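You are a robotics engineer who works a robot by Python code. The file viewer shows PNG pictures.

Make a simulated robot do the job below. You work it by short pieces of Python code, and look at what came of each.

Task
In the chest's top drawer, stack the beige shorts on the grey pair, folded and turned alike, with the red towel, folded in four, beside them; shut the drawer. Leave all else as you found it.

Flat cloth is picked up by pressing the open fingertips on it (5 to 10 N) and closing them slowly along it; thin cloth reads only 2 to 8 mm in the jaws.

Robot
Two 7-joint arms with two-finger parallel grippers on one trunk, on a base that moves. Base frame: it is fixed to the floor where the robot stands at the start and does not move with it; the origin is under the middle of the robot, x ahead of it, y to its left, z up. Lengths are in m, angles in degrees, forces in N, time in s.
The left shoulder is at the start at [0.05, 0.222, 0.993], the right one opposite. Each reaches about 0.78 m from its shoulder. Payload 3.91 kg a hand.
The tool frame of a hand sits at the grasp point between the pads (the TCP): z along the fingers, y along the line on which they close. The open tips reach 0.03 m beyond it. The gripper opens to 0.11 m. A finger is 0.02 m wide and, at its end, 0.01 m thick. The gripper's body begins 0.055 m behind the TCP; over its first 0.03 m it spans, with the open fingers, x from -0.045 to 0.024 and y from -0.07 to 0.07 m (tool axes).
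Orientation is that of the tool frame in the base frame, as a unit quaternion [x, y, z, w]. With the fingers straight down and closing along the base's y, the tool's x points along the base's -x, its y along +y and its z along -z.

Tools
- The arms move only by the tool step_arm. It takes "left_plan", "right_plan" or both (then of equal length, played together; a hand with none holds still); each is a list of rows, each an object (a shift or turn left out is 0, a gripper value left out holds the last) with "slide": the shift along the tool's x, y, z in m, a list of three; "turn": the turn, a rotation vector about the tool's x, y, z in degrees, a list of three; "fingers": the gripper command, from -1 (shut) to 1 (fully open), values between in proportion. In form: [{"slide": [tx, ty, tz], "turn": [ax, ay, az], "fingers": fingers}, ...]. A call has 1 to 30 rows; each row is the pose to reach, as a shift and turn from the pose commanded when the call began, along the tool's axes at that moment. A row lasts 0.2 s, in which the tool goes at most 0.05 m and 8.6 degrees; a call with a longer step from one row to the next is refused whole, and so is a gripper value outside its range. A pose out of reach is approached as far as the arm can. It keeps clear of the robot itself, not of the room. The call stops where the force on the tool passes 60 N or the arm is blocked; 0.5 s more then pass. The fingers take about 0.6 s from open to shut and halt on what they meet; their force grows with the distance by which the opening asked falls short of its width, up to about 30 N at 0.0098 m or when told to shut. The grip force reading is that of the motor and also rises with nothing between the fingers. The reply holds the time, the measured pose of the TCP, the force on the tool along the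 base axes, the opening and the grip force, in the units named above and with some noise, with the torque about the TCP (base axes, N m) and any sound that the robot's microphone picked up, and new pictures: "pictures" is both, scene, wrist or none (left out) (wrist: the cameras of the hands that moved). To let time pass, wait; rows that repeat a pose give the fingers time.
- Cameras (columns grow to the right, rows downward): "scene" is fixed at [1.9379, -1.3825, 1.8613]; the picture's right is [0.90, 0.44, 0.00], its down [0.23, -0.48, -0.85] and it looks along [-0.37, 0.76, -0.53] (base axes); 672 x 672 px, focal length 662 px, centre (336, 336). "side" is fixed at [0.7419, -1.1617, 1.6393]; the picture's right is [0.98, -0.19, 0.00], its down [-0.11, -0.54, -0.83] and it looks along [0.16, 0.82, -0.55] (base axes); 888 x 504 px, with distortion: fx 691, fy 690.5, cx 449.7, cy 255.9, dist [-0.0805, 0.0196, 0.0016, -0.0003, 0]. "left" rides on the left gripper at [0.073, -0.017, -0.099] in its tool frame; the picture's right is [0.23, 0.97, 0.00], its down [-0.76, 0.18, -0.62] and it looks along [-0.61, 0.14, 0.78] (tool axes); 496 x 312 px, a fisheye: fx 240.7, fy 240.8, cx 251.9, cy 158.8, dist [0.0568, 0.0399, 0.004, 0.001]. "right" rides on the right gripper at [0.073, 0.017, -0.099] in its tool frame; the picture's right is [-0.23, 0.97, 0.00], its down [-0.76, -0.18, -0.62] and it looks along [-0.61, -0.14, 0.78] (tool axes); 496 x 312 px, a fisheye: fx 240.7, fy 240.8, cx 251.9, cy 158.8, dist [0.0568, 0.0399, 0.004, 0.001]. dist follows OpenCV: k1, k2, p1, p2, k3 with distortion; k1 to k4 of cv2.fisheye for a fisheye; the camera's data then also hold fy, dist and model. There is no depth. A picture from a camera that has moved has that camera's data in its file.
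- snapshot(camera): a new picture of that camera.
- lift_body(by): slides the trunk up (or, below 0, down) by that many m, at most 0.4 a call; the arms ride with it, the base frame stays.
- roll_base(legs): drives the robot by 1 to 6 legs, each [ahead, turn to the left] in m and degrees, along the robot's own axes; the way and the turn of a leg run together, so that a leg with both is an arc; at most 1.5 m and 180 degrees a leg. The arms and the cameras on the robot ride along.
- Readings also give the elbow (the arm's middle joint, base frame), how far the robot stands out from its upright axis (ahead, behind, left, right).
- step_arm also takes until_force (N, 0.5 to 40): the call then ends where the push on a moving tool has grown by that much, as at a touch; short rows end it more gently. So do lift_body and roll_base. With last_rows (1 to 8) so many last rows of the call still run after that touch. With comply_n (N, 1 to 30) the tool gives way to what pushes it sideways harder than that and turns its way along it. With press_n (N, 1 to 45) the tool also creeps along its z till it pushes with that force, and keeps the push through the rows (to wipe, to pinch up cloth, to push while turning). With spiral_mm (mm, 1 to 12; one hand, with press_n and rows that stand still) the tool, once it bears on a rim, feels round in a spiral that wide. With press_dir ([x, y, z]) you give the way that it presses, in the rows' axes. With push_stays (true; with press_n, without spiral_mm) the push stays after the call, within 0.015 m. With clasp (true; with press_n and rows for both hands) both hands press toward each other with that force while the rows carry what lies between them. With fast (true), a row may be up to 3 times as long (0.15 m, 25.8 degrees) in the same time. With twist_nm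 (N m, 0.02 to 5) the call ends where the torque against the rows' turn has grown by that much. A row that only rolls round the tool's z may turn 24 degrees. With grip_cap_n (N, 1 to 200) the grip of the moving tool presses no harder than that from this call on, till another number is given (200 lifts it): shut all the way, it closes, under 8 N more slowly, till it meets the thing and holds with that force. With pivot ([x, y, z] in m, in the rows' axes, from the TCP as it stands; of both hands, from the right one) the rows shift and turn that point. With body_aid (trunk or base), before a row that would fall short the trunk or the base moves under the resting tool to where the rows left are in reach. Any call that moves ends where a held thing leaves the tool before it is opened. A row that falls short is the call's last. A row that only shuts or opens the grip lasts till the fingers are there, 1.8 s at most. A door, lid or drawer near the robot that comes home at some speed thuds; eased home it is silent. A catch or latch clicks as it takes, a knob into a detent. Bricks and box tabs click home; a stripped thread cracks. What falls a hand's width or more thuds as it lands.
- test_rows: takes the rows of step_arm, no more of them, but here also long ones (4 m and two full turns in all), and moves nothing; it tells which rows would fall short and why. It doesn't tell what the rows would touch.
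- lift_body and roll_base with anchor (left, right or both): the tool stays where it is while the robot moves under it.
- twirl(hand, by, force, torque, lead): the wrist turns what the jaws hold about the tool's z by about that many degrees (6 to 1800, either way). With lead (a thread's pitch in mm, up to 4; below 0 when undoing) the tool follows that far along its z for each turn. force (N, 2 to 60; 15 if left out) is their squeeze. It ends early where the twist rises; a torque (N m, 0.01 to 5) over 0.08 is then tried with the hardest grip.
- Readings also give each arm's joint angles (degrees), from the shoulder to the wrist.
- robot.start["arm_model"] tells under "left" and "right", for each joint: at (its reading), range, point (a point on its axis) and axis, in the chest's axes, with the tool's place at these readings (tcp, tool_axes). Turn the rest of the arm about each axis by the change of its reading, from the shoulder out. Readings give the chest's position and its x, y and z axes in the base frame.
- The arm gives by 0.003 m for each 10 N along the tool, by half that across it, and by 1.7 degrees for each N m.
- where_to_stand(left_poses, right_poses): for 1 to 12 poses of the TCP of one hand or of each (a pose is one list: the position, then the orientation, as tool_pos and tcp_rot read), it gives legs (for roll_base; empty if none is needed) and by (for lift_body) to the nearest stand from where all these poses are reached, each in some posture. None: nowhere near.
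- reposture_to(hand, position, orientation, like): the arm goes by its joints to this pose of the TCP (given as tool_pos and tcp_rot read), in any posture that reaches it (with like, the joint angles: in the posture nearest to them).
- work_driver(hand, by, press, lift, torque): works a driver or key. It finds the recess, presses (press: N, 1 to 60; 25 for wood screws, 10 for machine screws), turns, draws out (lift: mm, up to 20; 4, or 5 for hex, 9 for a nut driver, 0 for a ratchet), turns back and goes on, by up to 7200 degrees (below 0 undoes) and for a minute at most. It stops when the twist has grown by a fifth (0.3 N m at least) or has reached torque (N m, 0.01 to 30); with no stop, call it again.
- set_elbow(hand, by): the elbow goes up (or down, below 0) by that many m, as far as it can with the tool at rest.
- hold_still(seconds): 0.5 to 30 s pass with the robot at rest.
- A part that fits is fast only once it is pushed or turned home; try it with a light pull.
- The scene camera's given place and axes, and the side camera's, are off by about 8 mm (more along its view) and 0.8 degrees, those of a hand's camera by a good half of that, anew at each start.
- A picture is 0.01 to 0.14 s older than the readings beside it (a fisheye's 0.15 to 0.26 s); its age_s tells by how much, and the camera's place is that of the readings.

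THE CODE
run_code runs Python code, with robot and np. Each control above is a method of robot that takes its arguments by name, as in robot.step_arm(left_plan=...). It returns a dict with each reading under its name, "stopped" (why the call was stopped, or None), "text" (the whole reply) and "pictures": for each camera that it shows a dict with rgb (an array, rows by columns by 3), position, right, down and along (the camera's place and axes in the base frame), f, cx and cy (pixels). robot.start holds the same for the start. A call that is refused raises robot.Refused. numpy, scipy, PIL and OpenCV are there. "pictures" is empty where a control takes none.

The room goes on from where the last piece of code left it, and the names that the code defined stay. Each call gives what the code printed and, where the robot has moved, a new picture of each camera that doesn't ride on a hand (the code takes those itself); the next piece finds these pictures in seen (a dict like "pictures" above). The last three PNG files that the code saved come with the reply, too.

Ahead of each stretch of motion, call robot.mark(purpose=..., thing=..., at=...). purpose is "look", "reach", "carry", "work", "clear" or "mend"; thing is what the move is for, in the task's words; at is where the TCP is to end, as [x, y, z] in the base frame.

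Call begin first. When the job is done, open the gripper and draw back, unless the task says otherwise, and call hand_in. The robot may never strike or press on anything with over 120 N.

Request:
begin()

```text
The code runs in /workdir/runs/start0.
time: 0.0
left_tool_pos: [0.4768, 0.2224, 0.8915]
left_tcp_rot: [-0.001, 1.0, -0.001, 0.0]
left_ft_force: [0.0, 0.0, 0.0]
left_ft_torque: [0.0, 0.0, 0.0]
left_width: 0.11
left_grasp_force: 0.1
left_joint angles: [102.2, 45.1, -90.6, 91.9, 99.0, -97.7, 47.5]
left_elbow: [0.269, 0.419, 1.04]
right_tool_pos: [0.3949, -0.0829, 1.0064]
right_tcp_rot: [0.0, 1.0, 0.0, 0.0]
right_ft_force: [0.0, 0.0, 0.0]
right_ft_torque: [0.0, 0.0, 0.0]
right_width: 0.11
right_grasp_force: 0.0
right_joint angles: [125.6, 27.3, -96.5, 95.3, -57.6, 97.1, -111.8]
right_elbow: [0.274, -0.341, 1.15]
trunk travel left (down, up): [-0.235, 0.248]
robot x, y, heading: [0.0006, -0.0015, -0.2]
stands out: [0.52, 0.29, 0.48, 0.4]
chest position: [-0.0, 0.0, 0.9926]
chest axes: [[1.0, 0.0, 0.0], [0.0, 1.0, 0.0], [0.0, 0.0, 1.0]]
at 0 s; pictures: scene, side
```

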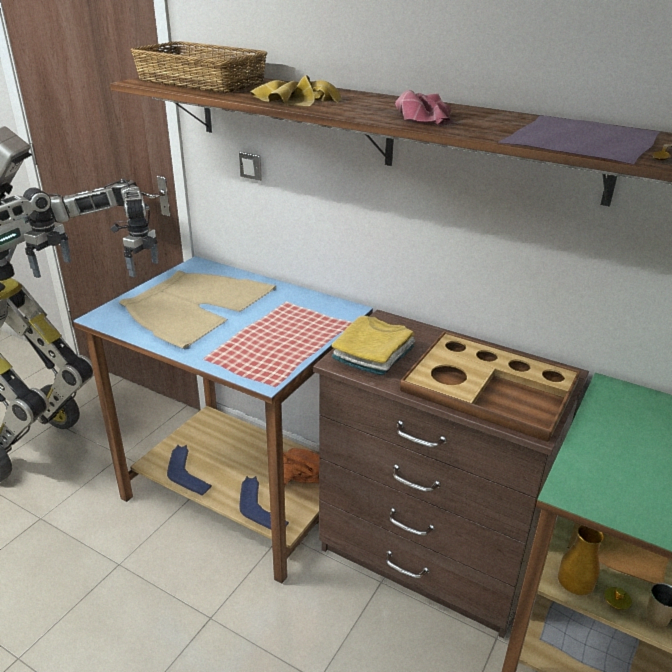

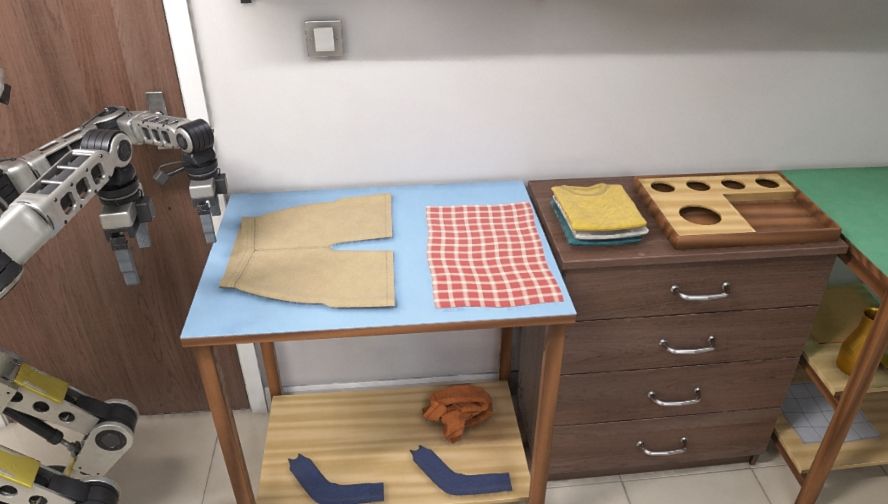

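```python
import json
s=robot.start
print(s.keys())
for k,v in s.items():
    if k not in('pictures',): print(k, v)
for c,p in s['pictures'].items():
    print(c,{k:(v if k!='rgb' else v.shape) for k,v in p.items()})
from PIL import Image
import cv2
def save(p,name,scale=1,crop=None):
    im=Image.fromarray(np.asarray(p['rgb']).astype(np.uint8))
    if crop: im=im.crop(crop)
    if scale!=1: im=im.resize((int(im.width*scale),int(im.height*scale)),Image.LANCZOS)
    im.save(name)
r=robot.snapshot(camera='left'); print(r.keys()); L0=r['pictures']['left']; print({k:(v if k!='rgb' else v.shape) for k,v in L0.items()})
R0=robot.snapshot(camera='right')['pictures']['right']
save(L0,'l.png',2); save(R0,'r.png',2)
print([m for m in dir(robot) if not m.startswith('_')])
```

```text
dict_keys(['stopped', 'text', 'time', 'left_tool_pos', 'left_tcp_rot', 'left_ft_force', 'left_ft_torque', 'left_width', 'left_grasp_force', 'left_joint angles', 'left_elbow', 'right_tool_pos', 'right_tcp_rot', 'right_ft_force', 'right_ft_torque', 'right_width', 'right_grasp_force', 'right_joint angles', 'right_elbow', 'trunk travel left (down, up)', 'robot x, y, heading', 'stands out', 'chest position', 'chest axes', 'pictures', 'arm_model'])
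stopped None
text time: 0.0
left_tool_pos: [0.4768, 0.2224, 0.8915]
left_tcp_rot: [-0.001, 1.0, -0.001, 0.0]
left_ft_force: [0.0, 0.0, 0.0]
left_ft_torque: [0.0, 0.0, 0.0]
left_width: 0.11
left_grasp_force: 0.1
left_joint angles: [102.2, 45.1, -90.6, 91.9, 99.0, -97.7, 47.5]
left_elbow: [0.269, 0.419, 1.04]
right_tool_pos: [0.3949, -0.0829, 1.0064]
right_tcp_rot: [0.0, 1.0, 0.0, 0.0]
right_ft_force: [0.0, 0.0, 0.0]
right_ft_torque: [0.0, 0.0, 0.0]
right_width: 0.11
right_grasp_force: 0.0
right_joint angles: [125.6, 27.3, -96.5, 95.3, -57.6, 97.1, -111.8]
right_elbow: [0.274, -0.341, 1.15]
trunk travel left (down, up): [-0.235, 0.248]
robot x, y, heading: [0.0006, -0.0015, -0.2]
stands out: [0.52, 0.29, 0.48, 0.4]
chest position: [-0.0, 0.0, 0.9926]
chest axes: [[1.0, 0.0, 0.0], [0.0, 1.0, 0.0], [0.0, 0.0, 1.0]]
time 0.0
left_tool_pos [0.4768, 0.2224, 0.8915]
left_tcp_rot [-0.001, 1.0, -0.001, 0.0]
left_ft_force [0.0, 0.0, 0.0]
left_ft_torque [0.0, 0.0, 0.0]
left_width 0.11
left_grasp_force 0.1
left_joint angles [102.2, 45.1, -90.6, 91.9, 99.0, -97.7, 47.5]
left_elbow [0.269, 0.419, 1.04]
right_tool_pos [0.3949, -0.0829, 1.0064]
right_tcp_rot [0.0, 1.0, 0.0, 0.0]
right_ft_force [0.0, 0.0, 0.0]
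right_ft_torque [0.0, 0.0, 0.0]
right_width 0.11
right_grasp_force 0.0
right_joint angles [125.6, 27.3, -96.5, 95.3, -57.6, 97.1, -111.8]
right_elbow [0.274, -0.341, 1.15]
trunk travel left (down, up) [-0.235, 0.248]
robot x, y, heading [0.0006, -0.0015, -0.2]
stands out [0.52, 0.29, 0.48, 0.4]
chest position [-0.0, 0.0, 0.9926]
chest axes [[1.0, 0.0, 0.0], [0.0, 1.0, 0.0], [0.0, 0.0, 1.0]]
arm_model {'left': {'at': [102.22, 45.09, -90.64, 91.88, 99.0, -97.66, 47.46], 'range': [[-66.0, 170.0], [-23.0, 147.0], [-147.0, 147.0], [2.0, 144.0], [-164.0, 164.0], [-115.0, 115.0], [-172.0, 172.0]], 'point': [[0.05, 0.1578, 0.0], [0.05, 0.2222, 0.0], [0.1116, 0.2855, 0.0133], [0.2692, 0.4189, 0.0472], [0.3454, 0.3654, 0.0627], [0.4769, 0.2227, 0.0889], [0.4769, 0.2226, 0.0339]], 'axis': [[0.0, -1.0, 0.0], [-0.2116, 0.0, 0.9774], [-0.69, -0.7082, -0.1494], [0.2038, 0.0079, -0.979], [-0.6715, 0.7288, -0.134], [-0.7356, -0.6775, 0.0012], [0.0004, 0.0014, 1.0]], 'slides': [False, False, False, False, False, False, False], 'tcp': [0.4768, 0.2224, -0.1011], 'tool_axes': [[-1.0, -0.0019, 0.0004], [-0.0019, 1.0, -0.0014], [-0.0004, -0.0014, -1.0]]}, 'right': {'at': [125.62, 27.27, -96.55, 95.31, -57.63, 97.08, -111.77], 'range': [[-66.0, 170.0], [-23.0, 147.0], [-147.0, 147.0], [2.0, 144.0], [-164.0, 164.0], [-115.0, 115.0], [-172.0, 172.0]], 'point': [[0.05, -0.1578, 0.0], [0.05, -0.2222, 0.0], [0.1145, -0.2631, 0.0462], [0.2738, -0.3409, 0.1575], [0.3228, -0.2635, 0.1796], [0.3948, -0.0829, 0.2038], [0.3949, -0.0829, 0.1488]], 'axis': [[0.0, -1.0, 0.0], [0.5824, 0.0, -0.8129], [0.7226, -0.4581, 0.5177], [-0.5362, 0.1013, 0.838], [0.3676, 0.9217, 0.1237], [-0.9288, 0.3705, -0.0002], [0.0004, 0.0004, -1.0]], 'slides': [False, False, False, False, False, False, False], 'tcp': [0.3949, -0.0829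, 0.0138], 'tool_axes': [[-1.0, -0.0005, -0.0004], [-0.0005, 1.0, 0.0004], [0.0004, 0.0004, -1.0]]}}
scene {'position': array([ 1.9379, -1.3825,  1.8613]), 'right': array([0.9002, 0.4354, 0.    ]), 'down': array([ 0.23  , -0.4755, -0.8491]), 'along': array([-0.3697,  0.7644, -0.5282]), 'f': 661.5, 'cx': 336.0, 'cy': 336.0, 'age_s': 0.078, 'rgb': (672, 672, 3)}
right {'position': array([ 0.3212, -0.0659,  1.105 ]), 'right': array([0.2268, 0.974 , 0.0021]), 'down': array([ 0.762 , -0.1789,  0.6223]), 'along': array([ 0.6065, -0.1396, -0.7828]), 'f': 240.7, 'cx': 251.9, 'cy': 158.8, 'fy': 240.8, 'dist': array([0.0568, 0.0399, 0.004 , 0.001 ]), 'model': 'fisheye', 'age_s': 0.241, 'rgb': (312, 496, 3)}
left {'position': array([0.4039, 0.2053, 0.99  ]), 'right': array([-0.2288,  0.9735,  0.001 ]), 'down': array([0.7624, 0.1784, 0.622 ]), 'along': array([ 0.6053,  0.1431, -0.783 ]), 'f': 240.7, 'cx': 251.9, 'cy': 158.8, 'fy': 240.8, 'dist': array([0.0568, 0.0399, 0.004 , 0.001 ]), 'model': 'fisheye', 'age_s': 0.196, 'rgb': (312, 496, 3)}
side {'position': array([ 0.7419, -1.1617,  1.6393]), 'right': array([ 0.9812, -0.1929,  0.    ]), 'down': array([-0.1064, -0.5412, -0.8341]), 'along': array([ 0.1609,  0.8185, -0.5516]), 'f': 691.0, 'cx': 449.7, 'cy': 255.9, 'fy': 690.5, 'dist': array([-0.0805,  0.0196,  0.0016, -0.0003,  0.    ]), 'model': 'radial', 'age_s': 0.054, 'rgb': (504, 888, 3)}
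dict_keys(['stopped', 'text', 'taken', 'pictures'])
{'position': array([0.4039, 0.2053, 0.99  ]), 'right': array([-0.2288,  0.9735,  0.001 ]), 'down': array([0.7624, 0.1784, 0.622 ]), 'along': array([ 0.6053,  0.1431, -0.783 ]), 'f': 240.7, 'cx': 251.9, 'cy': 158.8, 'fy': 240.8, 'dist': array([0.0568, 0.0399, 0.004 , 0.001 ]), 'model': 'fisheye', 'age_s': 0.196, 'rgb': (312, 496, 3)}
['Refused', 'start']
at 0 s; pictures: l.png, r.png
```

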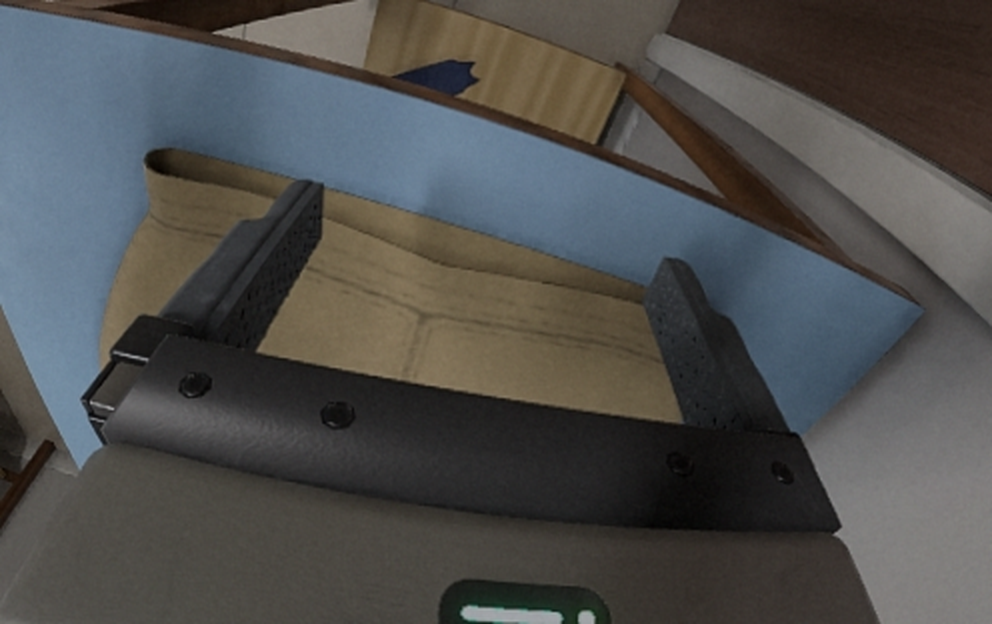

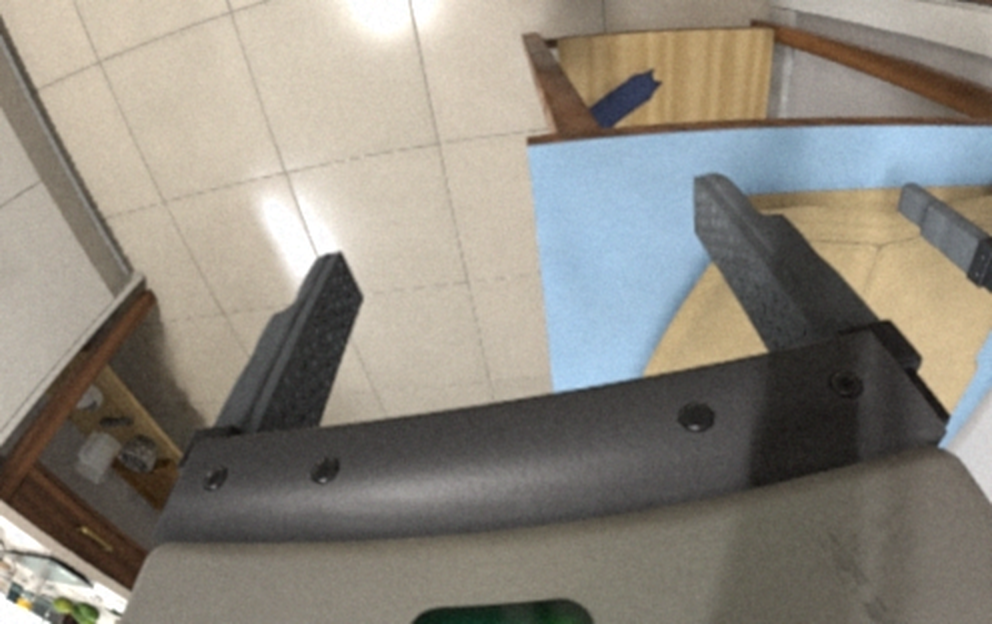

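```python
from scipy.spatial.transform import Rotation as Rot
def camR(p): return np.array([p['right'],p['down'],p['along']],float)
def Kof(p): return np.array([[p['f'],0,p['cx']],[0,p.get('fy',p['f']),p['cy']],[0,0,1.]])
def ray(p,uv):
    uv=np.array(uv,float).reshape(-1,1,2); K=Kof(p); m=p.get('model')
    if m=='fisheye':
        x=(uv[:,0,0]-K[0,2])/K[0,0]; y=(uv[:,0,1]-K[1,2])/K[1,1]; td=np.hypot(x,y); th=td.copy(); k=p['dist']
        for _ in range(30):
            f=th*(1+k[0]*th**2+k[1]*th**4+k[2]*th**6+k[3]*th**8)-td
            df=1+3*k[0]*th**2+5*k[1]*th**4+7*k[2]*th**6+9*k[3]*th**8
            th-=f/df
        sc=np.sin(th)/np.maximum(td,1e-9); d=np.stack([x*sc,y*sc,np.cos(th)],1)
    else:
        n=cv2.undistortPoints(uv,K,np.array(p['dist'],float) if m=='radial' else None).reshape(-1,2)
        d=np.c_[n,np.ones(len(n))]
    d=d@camR(p); return d/np.linalg.norm(d,axis=1,keepdims=True)
def proj(p,P):
    P=np.array(P,float).reshape(-1,3); c=(P-p['position'])@camR(p).T; K=Kof(p); m=p.get('model')
    if m=='fisheye':
        r=np.hypot(c[:,0],c[:,1]); th=np.arctan2(r,c[:,2]); k=p['dist']
        td=th*(1+k[0]*th**2+k[1]*th**4+k[2]*th**6+k[3]*th**8)
        return np.stack([K[0,0]*td*c[:,0]/np.maximum(r,1e-9)+K[0,2],K[1,1]*td*c[:,1]/np.maximum(r,1e-9)+K[1,2]],1)
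    return cv2.projectPoints(c,np.zeros(3),np.zeros(3),K,np.array(p['dist'],float) if m=='radial' else None)[0].reshape(-1,2)
def onz(p,uv,z):
    d=ray(p,uv); t=(z-p['position'][2])/d[:,2]; return p['position']+d*t[:,None]
def onplane(p,uv,ax,val):
    d=ray(p,uv); t=(val-p['position'][ax])/d[:,ax]; return p['position']+d*t[:,None]
def tri(*obs):
    A=np.zeros((3,3));b=np.zeros(3)
    for p,uv in obs:
        d=ray(p,uv)[0];M=np.eye(3)-np.outer(d,d);A+=M;b+=M@p['position']
    X=np.linalg.solve(A,b)
    return X.round(4),[round(float(np.linalg.norm(np.cross(X-p['position'],ray(p,uv)[0]))),4) for p,uv in obs]
def avg(cam,n=6):
    ps=[robot.snapshot(camera=cam)['pictures'][cam] for _ in range(n)]
    p=dict(ps[-1]); p['rgb']=np.mean([q['rgb'].astype(float) for q in ps],0).round().astype(np.uint8); return p
from PIL import ImageDraw
def zoom(p,name,box,scale,grid=20,pts=None):
    im=Image.fromarray(np.asarray(p['rgb']).astype(np.uint8)).crop(box)
    im=im.resize((int(im.width*scale),int(im.height*scale)),Image.BICUBIC); d=ImageDraw.Draw(im)
    if grid:
        for u in range((box[0]//grid+1)*grid,box[2],grid):
            x=(u+.5-box[0])*scale; d.line([(x,0),(x,8)],fill=(255,255,0)); d.text((x+2,8),str(u),fill=(255,255,0))
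        for v in range((box[1]//grid+1)*grid,box[3],grid):
            y=(v+.5-box[1])*scale; d.line([(0,y),(8,y)],fill=(255,255,0)); d.text((10,y-4),str(v),fill=(255,255,0))
    if pts is not None:
        for u,v in pts:
            x=(u+.5-box[0])*scale;y=(v+.5-box[1])*scale; d.ellipse([x-3,y-3,x+3,y+3],outline=(0,255,0))
    im.save(name)
SC0=avg('scene'); SD0=avg('side')
zoom(SC0,'a.png',(60,240,390,420),4); zoom(SD0,'b.png',(170,160,590,360),3.5); zoom(SC0,'c.png',(300,290,620,660),3)
```

```text
at 0 s; pictures: a.png, b.png, c.png
```

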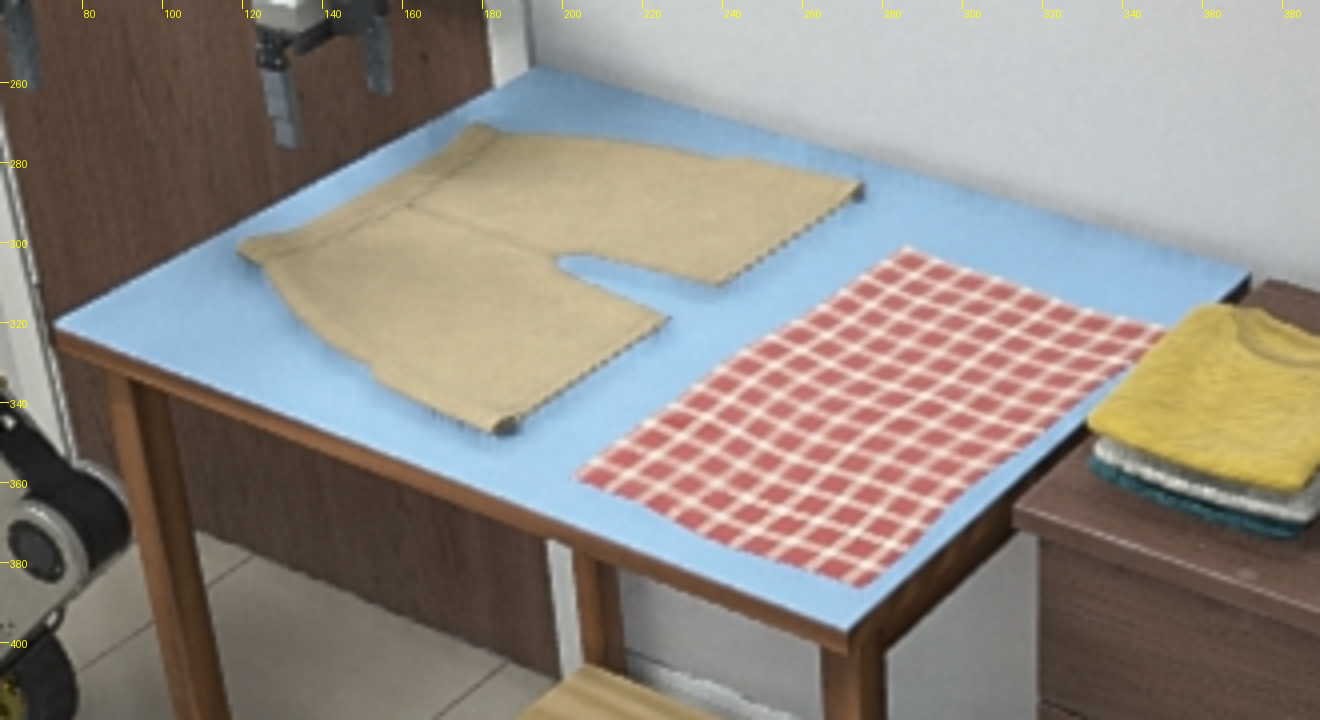

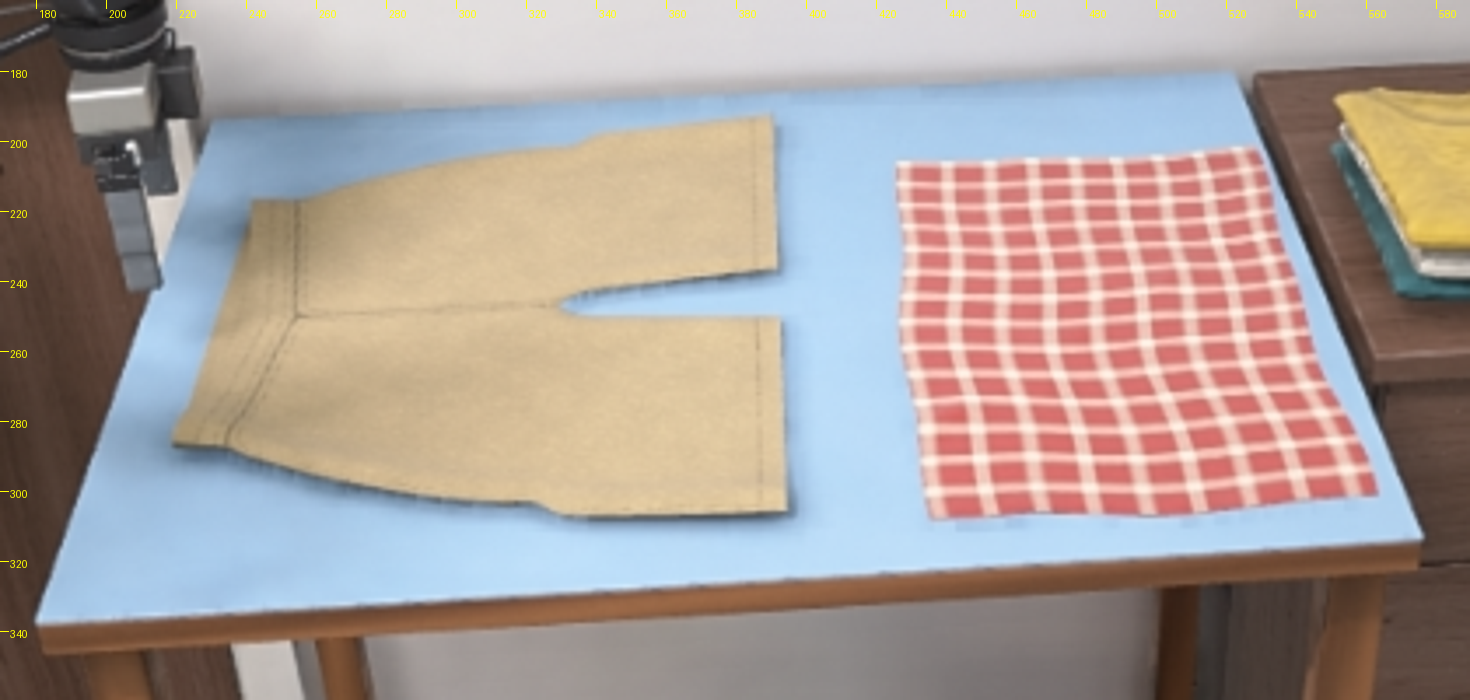

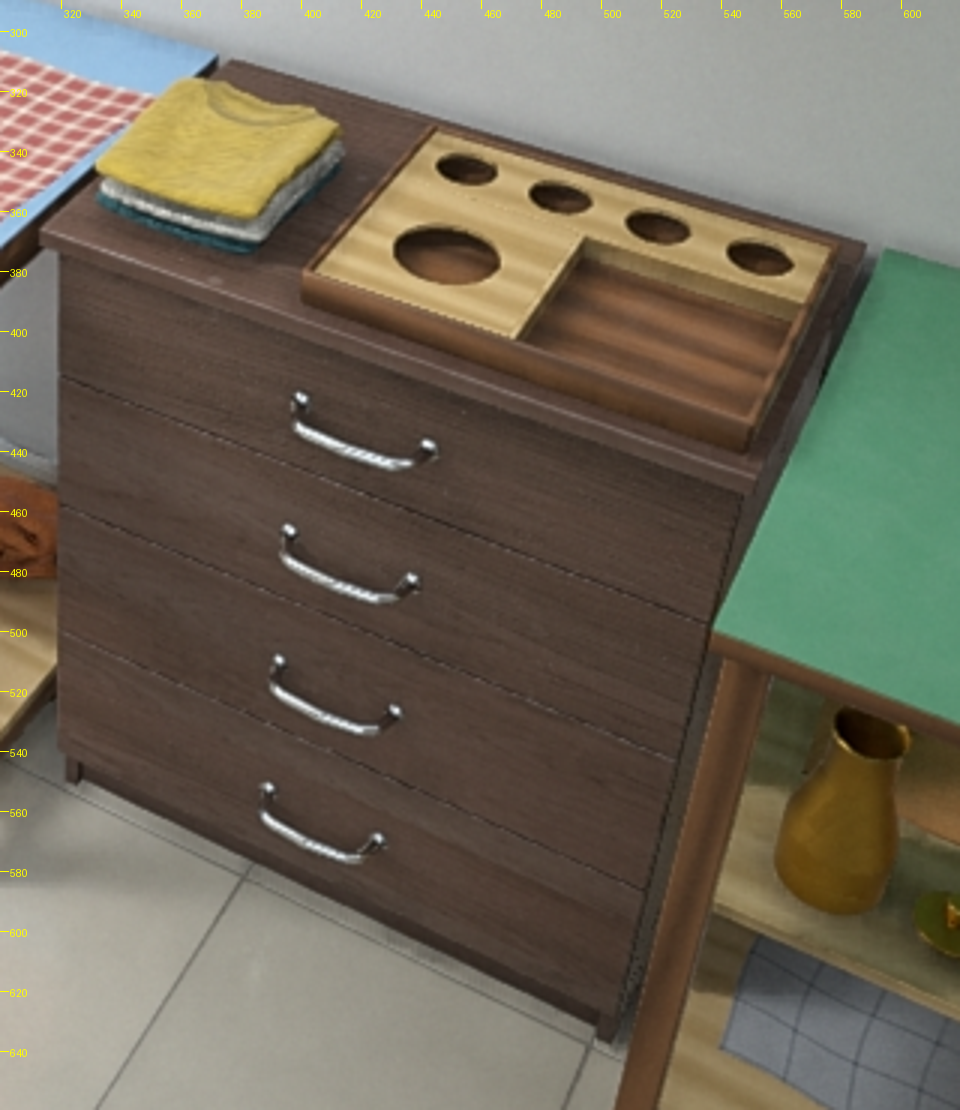

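```python
def A(x,y): return (60+x/4-.5,240+y/4-.5)
def B(x,y): return (170+x/3.5-.5,160+y/3.5-.5)
def C(x,y): return (300+x/3-.5,290+y/3-.5)
pairs={'tFL':(A(54,324),B(36,624)),'tFR':(A(848,631),B(1423,538)),'tBR':(A(1251,273),B(1233,71)),'tBL':(A(538,66),B(212,119)),
'waistF':(A(238,246),B(173,441)),'waistB':(A(478,123),B(253,200)),'hemFo':(A(505,430),B(787,511)),'hemFi':(A(670,318),B(780,318)),'hemBi':(A(720,285),B(777,268)),'hemBo':(A(862,182),B(772,115)),'crotch':(A(555,262),B(560,304)),'seam':(A(412,206),B(297,317)),
'twFL':(A(576,477),B(930,519)),'twFR':(A(866,588),B(1378,494)),'twBL':(A(905,246),B(896,162)),
'chFL':(A(1014,510),B(1374,358)),'chBL':(A(1270,280),B(1254,74))}
for k,(a,b) in pairs.items(): print(k,tri((SC0,a),(SD0,b)))
zoom(SD0,'a.png',(540,160,888,500),3.5)
zoom(SD0,'b.png',(650,260,750,320),10,grid=10)
zoom(SC0,'c.png',(380,400,460,460),10,grid=10)
```

```text
tFL (array([ 0.4494, -0.154 ,  0.8366]), [0.0091, 0.0091])
tFR (array([ 1.1793, -0.1972,  0.8143]), [0.0104, 0.0104])
tBR (array([1.2303, 0.3532, 0.817 ]), [0.01, 0.01])
tBL (array([0.5017, 0.3913, 0.8354]), [0.0089, 0.0089])
waistF (array([ 0.5093, -0.0148,  0.8477]), [0.0068, 0.0068])
waistB (array([0.5385, 0.2555, 0.8442]), [0.0079, 0.0079])
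hemFo (array([ 0.841 , -0.1138,  0.8242]), [0.0072, 0.0072])
hemFi (array([0.8609, 0.0705, 0.8284]), [0.0089, 0.0089])
hemBi (array([0.8666, 0.1321, 0.8269]), [0.0082, 0.0082])
hemBo (array([0.8868, 0.3202, 0.8353]), [0.0081, 0.0081])
crotch (array([0.7299, 0.1027, 0.8323]), [0.0108, 0.0108])
seam (array([0.5704, 0.123 , 0.8334]), [0.008, 0.008])
twFL (array([ 0.9174, -0.1332,  0.8196]), [0.0092, 0.0092])
twFR (array([ 1.1676, -0.1545,  0.8158]), [0.0092, 0.0092])
twBL (array([0.9636, 0.2575, 0.8236]), [0.0085, 0.0085])
chFL (array([ 1.2109, -0.0227,  0.8127]), [0.0109, 0.0109])
chBL (array([1.2466, 0.3539, 0.8133]), [0.0093, 0.0093])
at 0 s; pictures: a.png, b.png, c.png
```

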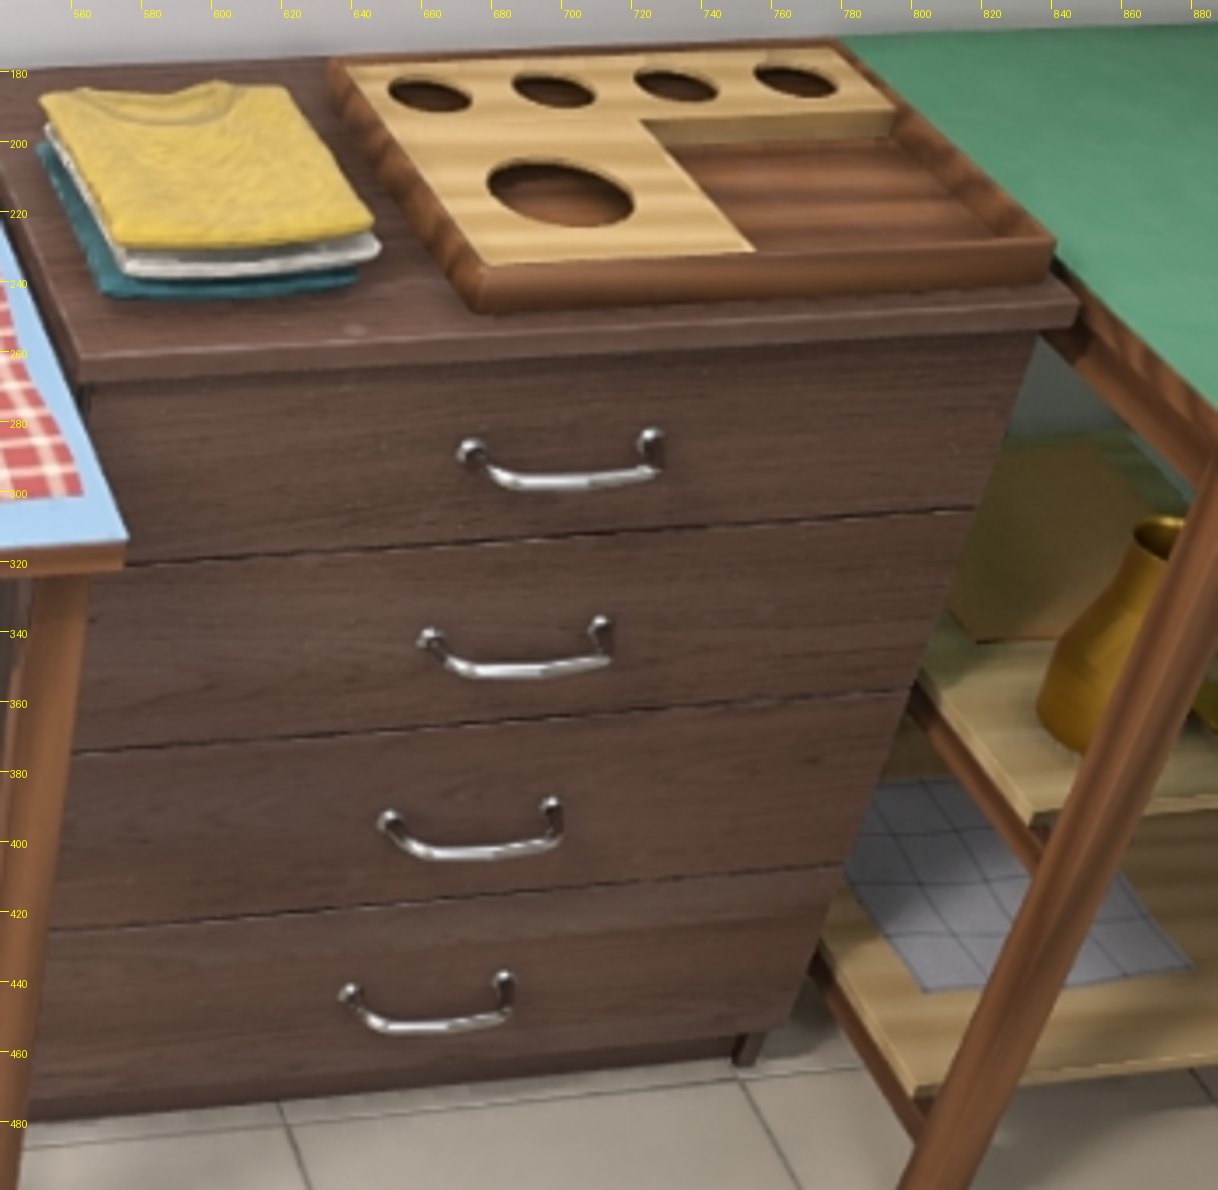

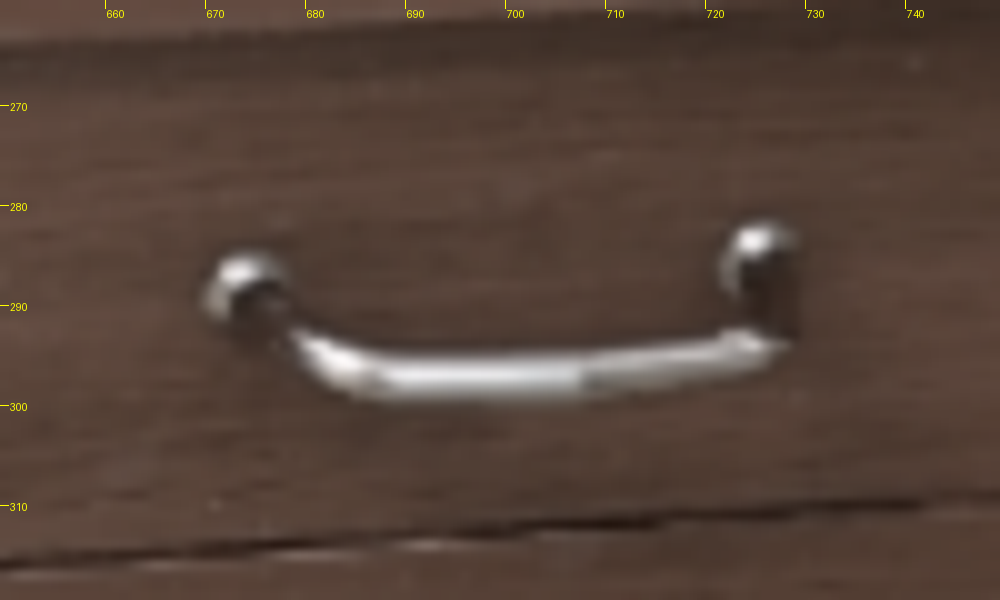

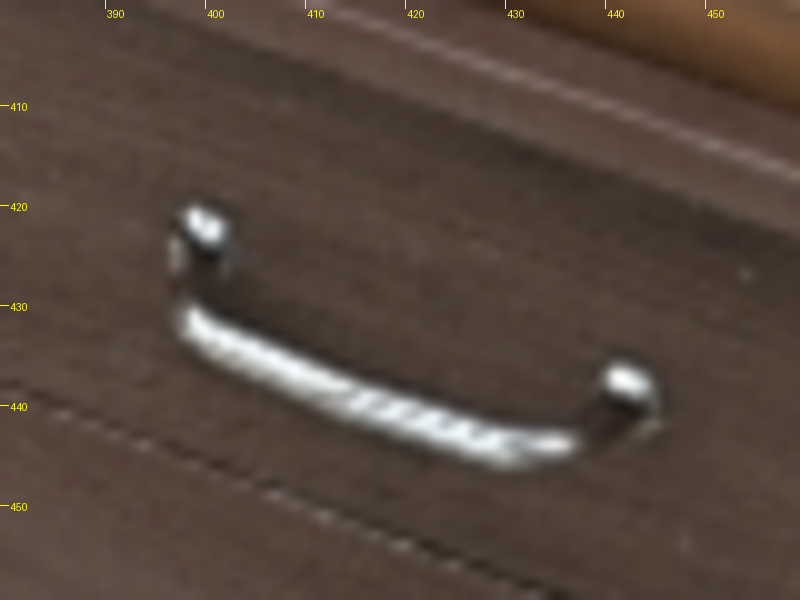

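```python
tips=[]
for c in ([0.4768,0.2224,0.8915],[0.3949,-0.0829,1.0064]):
    for sy in(-1,1): tips.append(np.array(c)+[0,sy*0.06,-0.03])
print(proj(SC0,tips),proj(SD0,tips))
zoom(SC0,'a.png',(10,220,180,300),7,grid=10,pts=proj(SC0,tips))
zoom(SD0,'b.png',(90,180,240,300),7,grid=10,pts=proj(SD0,tips))
L0=avg('left');R0=avg('right')
im=Image.new('RGB',(1488,1872)); 
zoom(L0,'l.png',(0,0,496,312),3);zoom(R0,'r.png',(0,0,496,312),3)
im.paste(Image.open('l.png'),(0,0));im.paste(Image.open('r.png'),(0,936));im.save('c.png')
import os; os.remove('l.png'); os.remove('r.png')
```

```text
[[146.9974732  270.78987318]
 [169.1678336  257.22097889]
 [ 53.03295979 271.71213473]
 [ 82.16838543 256.37934379]] [[209.6735403  237.59922534]
 [214.61074803 210.43410637]
 [130.55988258 278.98831812]
 [142.79271535 241.63322919]]
at 0 s; pictures: a.png, b.png, c.png
```

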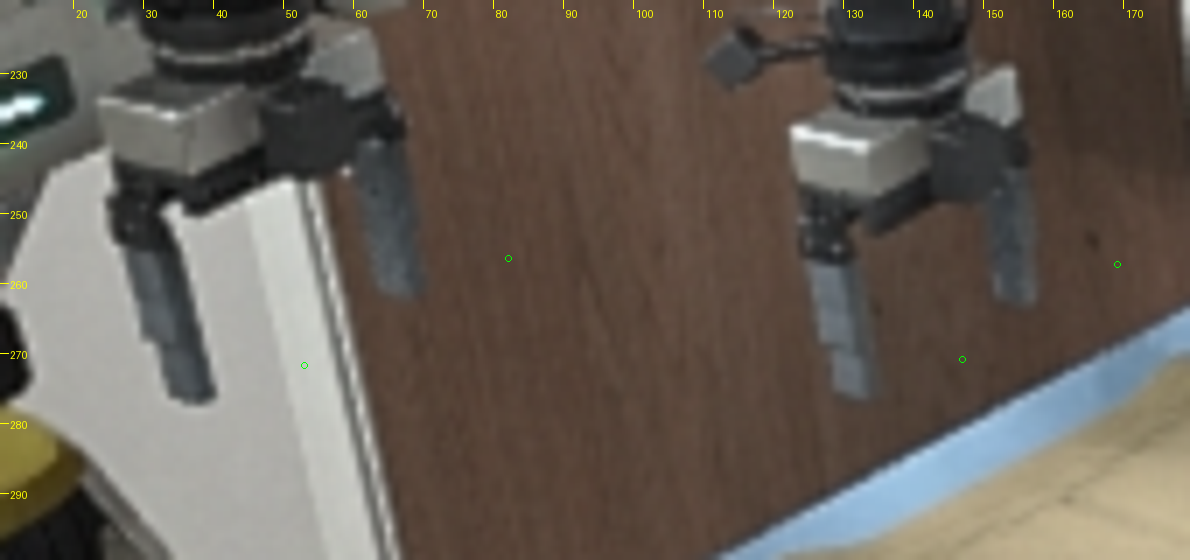

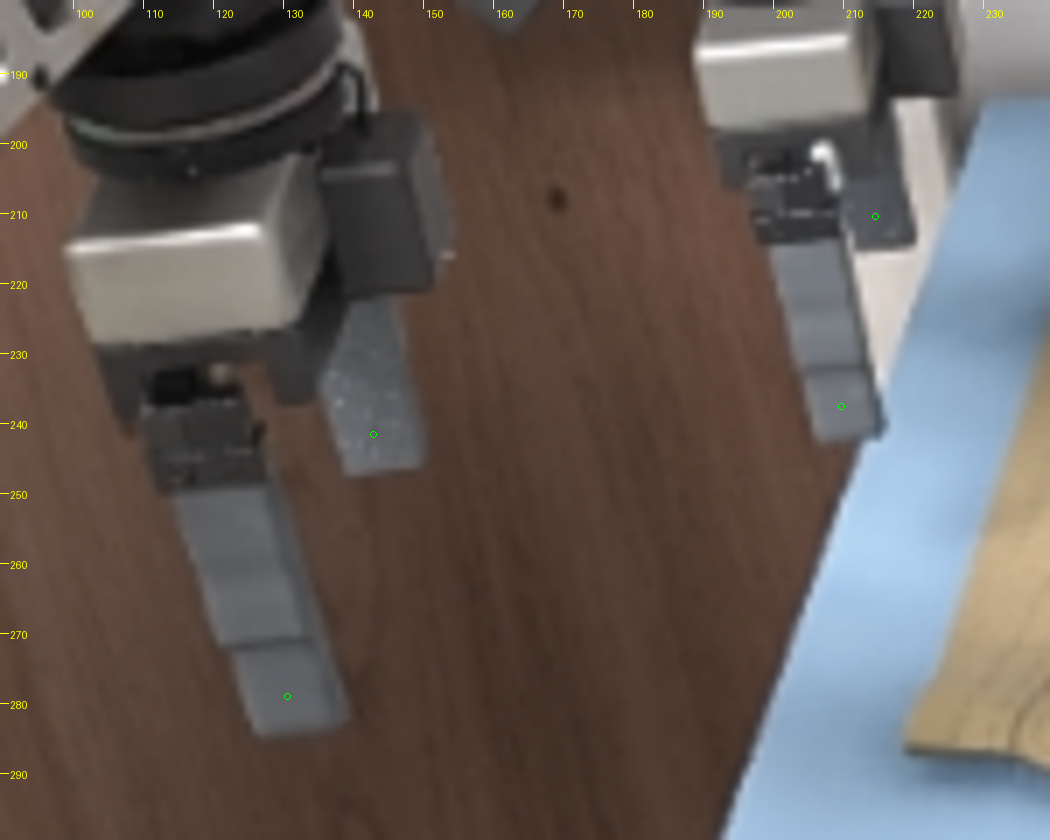

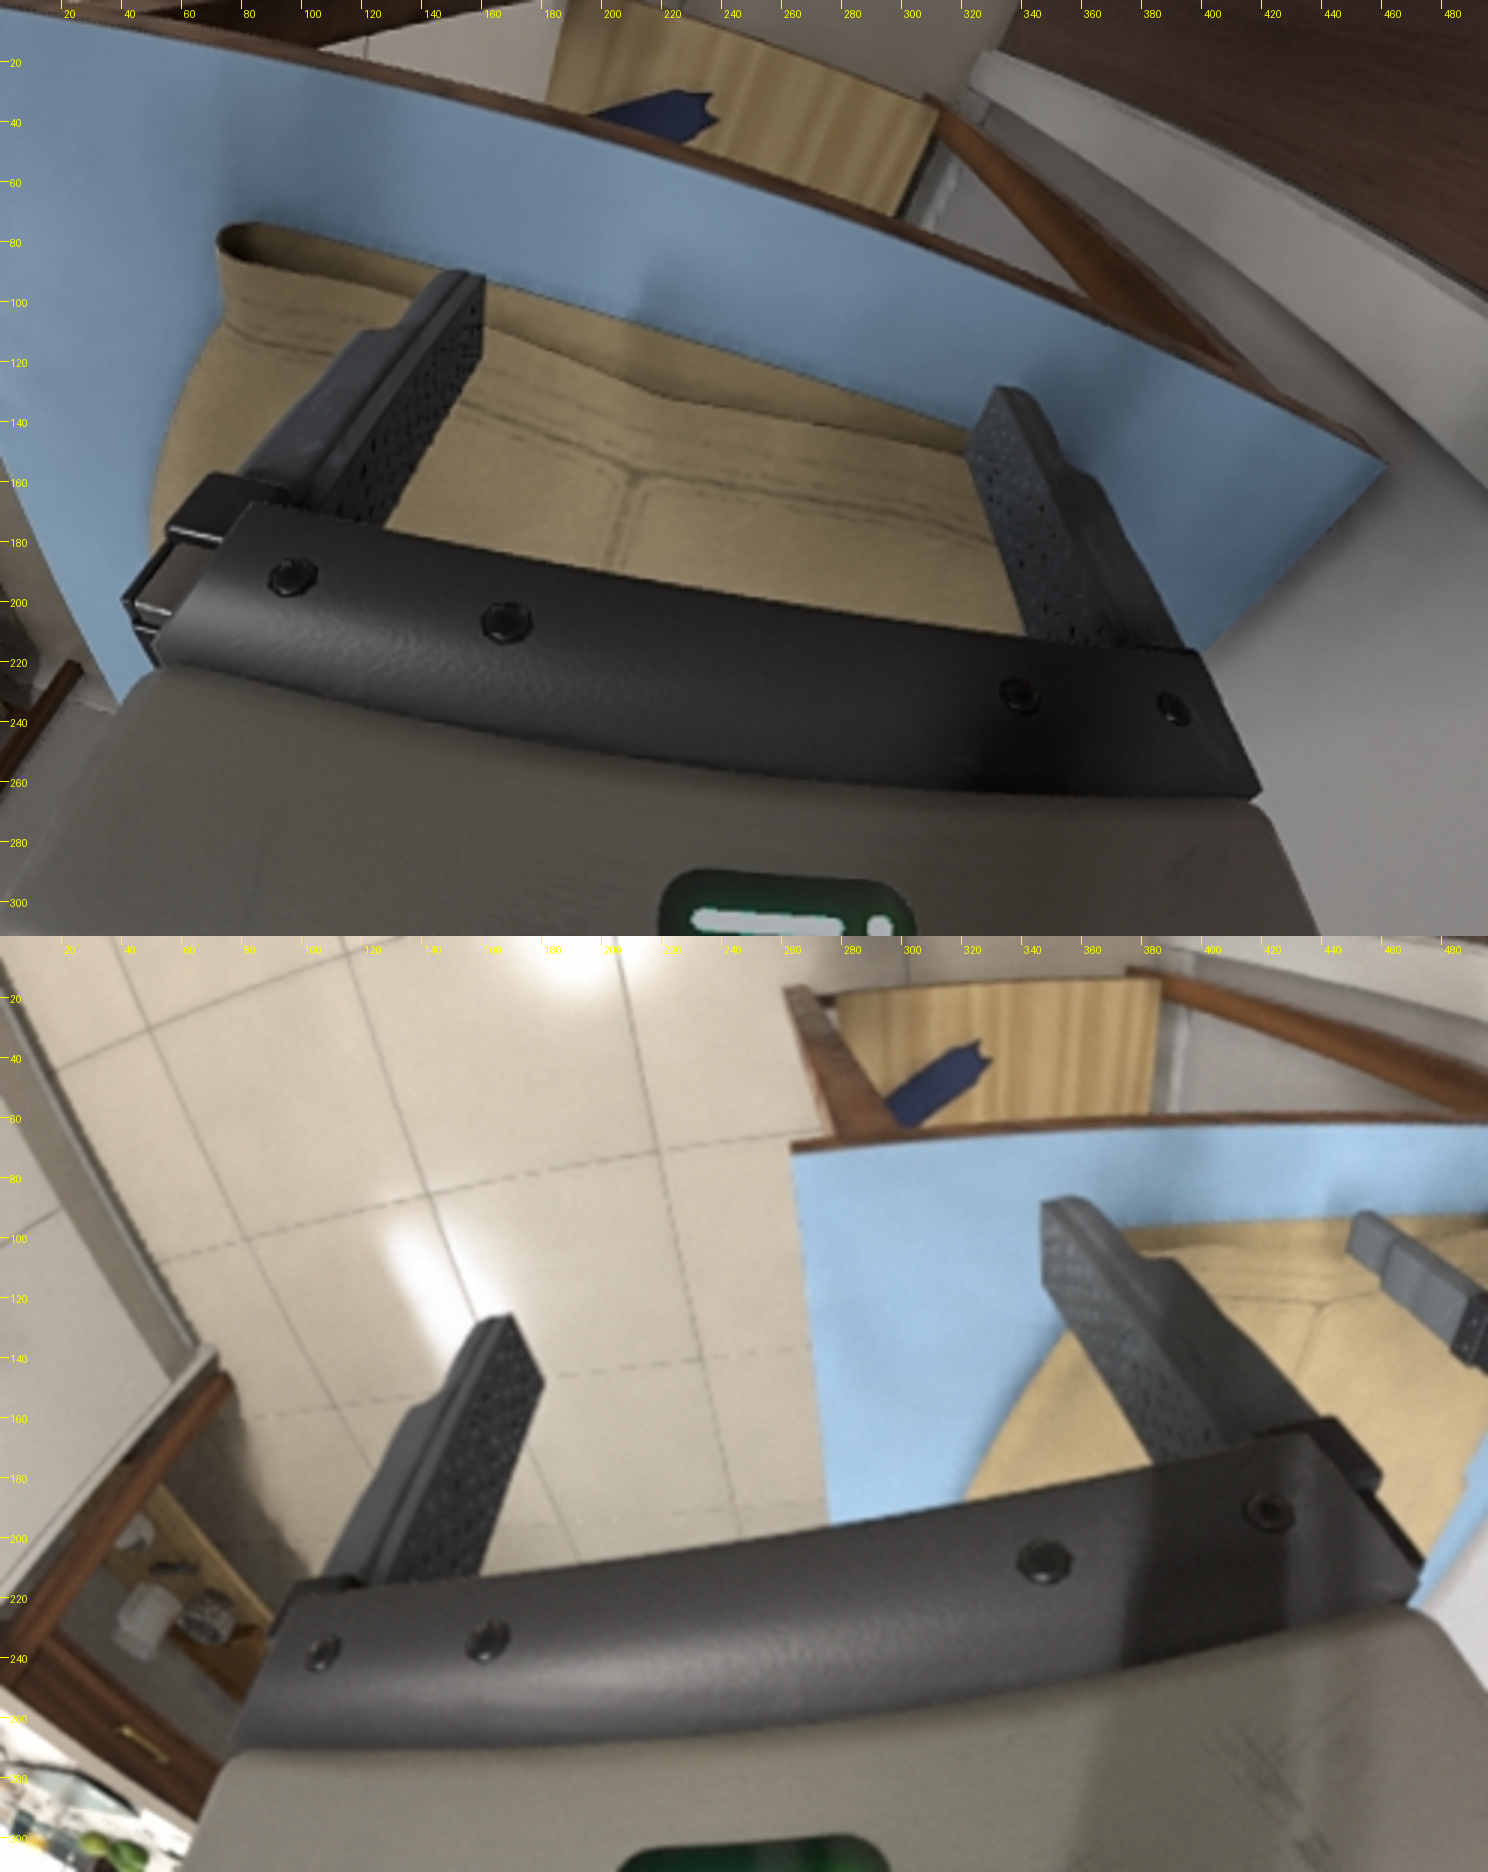

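```python
from scipy.optimize import least_squares
def toolT(r,h): return np.array(r[h+'_tool_pos'],float), Rot.from_quat(r[h+'_tcp_rot']).as_matrix()
def adj(p,d):
    # d: 3 shift in camera axes, 3 rotvec in camera axes
    q=dict(p); Rm=camR(p); q['position']=np.array(p['position'])+d[:3]@Rm
    Rn=Rot.from_rotvec(d[3:]).as_matrix().T@Rm; q['right'],q['down'],q['along']=Rn; return q
def H(x,y,o=0): return (x/3-.5,(y-o)/3-.5)
pL,RL=toolT(s,'left');pR,RR=toolT(s,'right')
known=[('scene',SC0,pL+RL@[0,-.06,.03],(131.2,276.2)),('scene',SC0,pL+RL@[0,.06,.03],(154.5,262.6)),('scene',SC0,pR+RR@[0,-.06,.03],(36.6,276.6)),('scene',SC0,pR+RR@[0,.06,.03],(66.6,261.8)),
('side',SD0,pL+RL@[0,-.064,.03],(210.2,242.4)),('side',SD0,pL+RL@[0,.055,.03],(215.9,214.9)),('side',SD0,pR+RR@[0,-.064,.03],(131.6,284.6)),('side',SD0,pR+RR@[0,.055,.03],(144.6,246.8)),
('left',L0,pL+RL@[.01,-.055,.03],H(485,276)),('left',L0,pL+RL@[-.01,-.055,.03],H(485,355)),('left',L0,pL+RL@[.01,.055,.03],H(997,386)),('left',L0,pL+RL@[-.01,.055,.03],H(966,450)),
('right',R0,pR+RR@[.01,-.055,.03],H(512,1314,936)),('right',R0,pR+RR@[-.01,-.055,.03],H(545,1383,936)),('right',R0,pR+RR@[.01,.055,.03],H(1042,1203,936)),('right',R0,pR+RR@[-.01,.055,.03],H(1043,1283,936))]
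for c,p,P,uv in known: print(c,proj(p,P).round(1),np.round(uv,1))
def D(x,y): return (540+x/3.5-.5,160+y/3.5-.5)
obs={k:[('scene',SC0,a),('side',SD0,b)] for k,(a,b) in pairs.items()}
obs['tFL'].append(('right',R0,H(791,1154,936)));obs['tBL'].append(('left',L0,H(1386,464)))
obs['seam']+=[('left',L0,H(635,477)),('right',R0,H(1322,1305,936))]
obs['hL']=[('scene',SC0,(399.8,423.5)),('side',SD0,(674,288.5))]
obs['hR']=[('scene',SC0,(442.3,439.3)),('side',SD0,(725.3,285.5))]
obs['chFR']=[('scene',SC0,C(754,478)),('side',SD0,D(1079,298))]
obs['foot']=[('scene',SC0,C(612,1041)),('side',SD0,D(750,1066))]
obs['h4L']=[('scene',SC0,C(268,793)),('side',SD0,D(350,995))]
obs['h4R']=[('scene',SC0,C(378,843)),('side',SD0,D(504,982))]
obs['trayFR']=[('scene',SC0,C(750,425)),('side',SD0,D(1056,241))]
obs['d1R']=[('scene',SC0,C(707,622)),('side',SD0,D(973,509))]
obs['sock']=[('left',L0,H(718,120)),('right',R0,H(992,1061,936))]
cams=['scene','side','left','right']
flat=['tFL','tFR','tBR','tBL','twFL','twFR','twBL']
def BA():
    names=list(obs); X0=np.array([tri(*[(p,uv) for c,p,uv in obs[k]])[0] for k in names])
    def res(v):
        d={c:v[6*i:6*i+6] for i,c in enumerate(cams)}; X=dict(zip(names,v[25:].reshape(-1,3))); zt=v[24]; r=[]
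        for c in cams:
            k=1 if c in('scene','side') else .55
            r+=list(d[c]/(k*np.array([.008,.008,.014,.014,.014,.014])))
        for c,p,P,uv in known: r+=list((proj(adj(p,d[c]),P)[0]-uv)/(0.7 if c in('scene','side') else 1.5))
        for k in names:
            for c,p,uv in obs[k]: r+=list((proj(adj(p,d[c]),X[k])[0]-uv)/(0.5 if k[0] in 't' else 1.0))
        for k in flat: r.append((X[k][2]-zt-(.002 if k[:2]=='tw' else 0))/.001)
        r.append(X['foot'][2]/.003); r.append((X['chFL'][2]-X['chFR'][2])/.002); r.append((X['chFL'][2]-X['chBL'][2])/.002)
        r+=list((X['hL']-X['h4L'])[:2]/.002)+list((X['hR']-X['h4R'])[:2]/.002)
        r+=list((X['tFR']-X['tFL']-X['tBR']+X['tBL'])[:2]/.002); r.append((X['tFR']-X['tFL'])@(X['tBL']-X['tFL'])/.002)
        return np.array(r)
    o=least_squares(res,np.r_[np.zeros(24),.8,X0.ravel()],loss='soft_l1',x_scale=.01); v=o.x
    print('cost',o.cost,'zt',v[24], np.abs(res(v)).max())
    return {c:v[6*i:6*i+6] for i,c in enumerate(cams)},dict(zip(names,v[25:].reshape(-1,3)))
CAL,X=BA()
for c in cams: print(c,CAL[c][:3].round(4),np.degrees(CAL[c][3:]).round(2))
for k in X: print(k,X[k].round(4))
```

```text
scene [[147.  270.8]] [131.2 276.2]
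scene [[169.1 257.3]] [154.5 262.6]
scene [[ 53.  271.7]] [ 36.6 276.6]
scene [[ 82.2 256.4]] [ 66.6 261.8]
side [[209.5 238.5]] [210.2 242.4]
side [[214.4 211.6]] [215.9 214.9]
side [[130.1 280.3]] [131.6 284.6]
side [[142.3 243.1]] [144.6 246.8]
left [[164.1  93. ]] [161.2  91.5]
left [[163.1 121.8]] [161.2 117.8]
left [[338.2 128.9]] [331.8 128.2]
left [[326.2 152.9]] [321.5 149.5]
right [[165.3 130. ]] [170.2 125.5]
right [[177.3 153.9]] [181.2 148.5]
right [[338.8  93.8]] [346.8  88.5]
right [[339.8 122.4]] [347.2 115.2]
cost 17.03335779522712 zt 0.7976994297059838 1.6521610415435481
scene [-0.0046 -0.0064 -0.0031] [ 0.33  1.33 -0.11]
side [-0.0018 -0.003  -0.0021] [ 0.13 -0.01  0.16]
left [ 0.0023  0.0013 -0.0034] [-0.19  0.29 -0.38]
right [-0.0045  0.0026  0.0028] [-0.31  0.16  0.31]
tFL [ 0.427  -0.0776  0.7978]
tFR [ 1.1926 -0.1537  0.7978]
tBR [1.2494 0.4243 0.7977]
tBL [0.4841 0.5001 0.7981]
waistF [0.4925 0.0653 0.812 ]
waistB [0.5238 0.3512 0.8101]
hemFo [ 0.8436 -0.0559  0.7988]
hemFi [0.8646 0.1381 0.8038]
hemBi [0.8707 0.2029 0.8018]
hemBo [0.8923 0.4018 0.8101]
crotch [0.727  0.1788 0.8049]
seam [0.5593 0.2031 0.8031]
twFL [ 0.923  -0.0809  0.7992]
twFR [ 1.181  -0.1098  0.7995]
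twBL [0.9723 0.3324 0.7997]
chFL [1.2263 0.0276 0.7965]
chBL [1.2661 0.4222 0.7959]
hL [1.5049 0.0091 0.6976]
hR [ 1.6318 -0.0038  0.6971]
chFR [ 1.9083 -0.0394  0.7973]
foot [ 1.8997e+00 -6.1000e-03 -5.0000e-04]
h4L [1.5049 0.0089 0.1643]
h4R [ 1.6319 -0.004   0.1646]
trayFR [ 1.8946 -0.0184  0.8325]
d1R [ 1.8974 -0.0245  0.6151]
sock [0.5744 0.2024 0.1207]
at 0 s; pictures: none, as the robot has not moved
```

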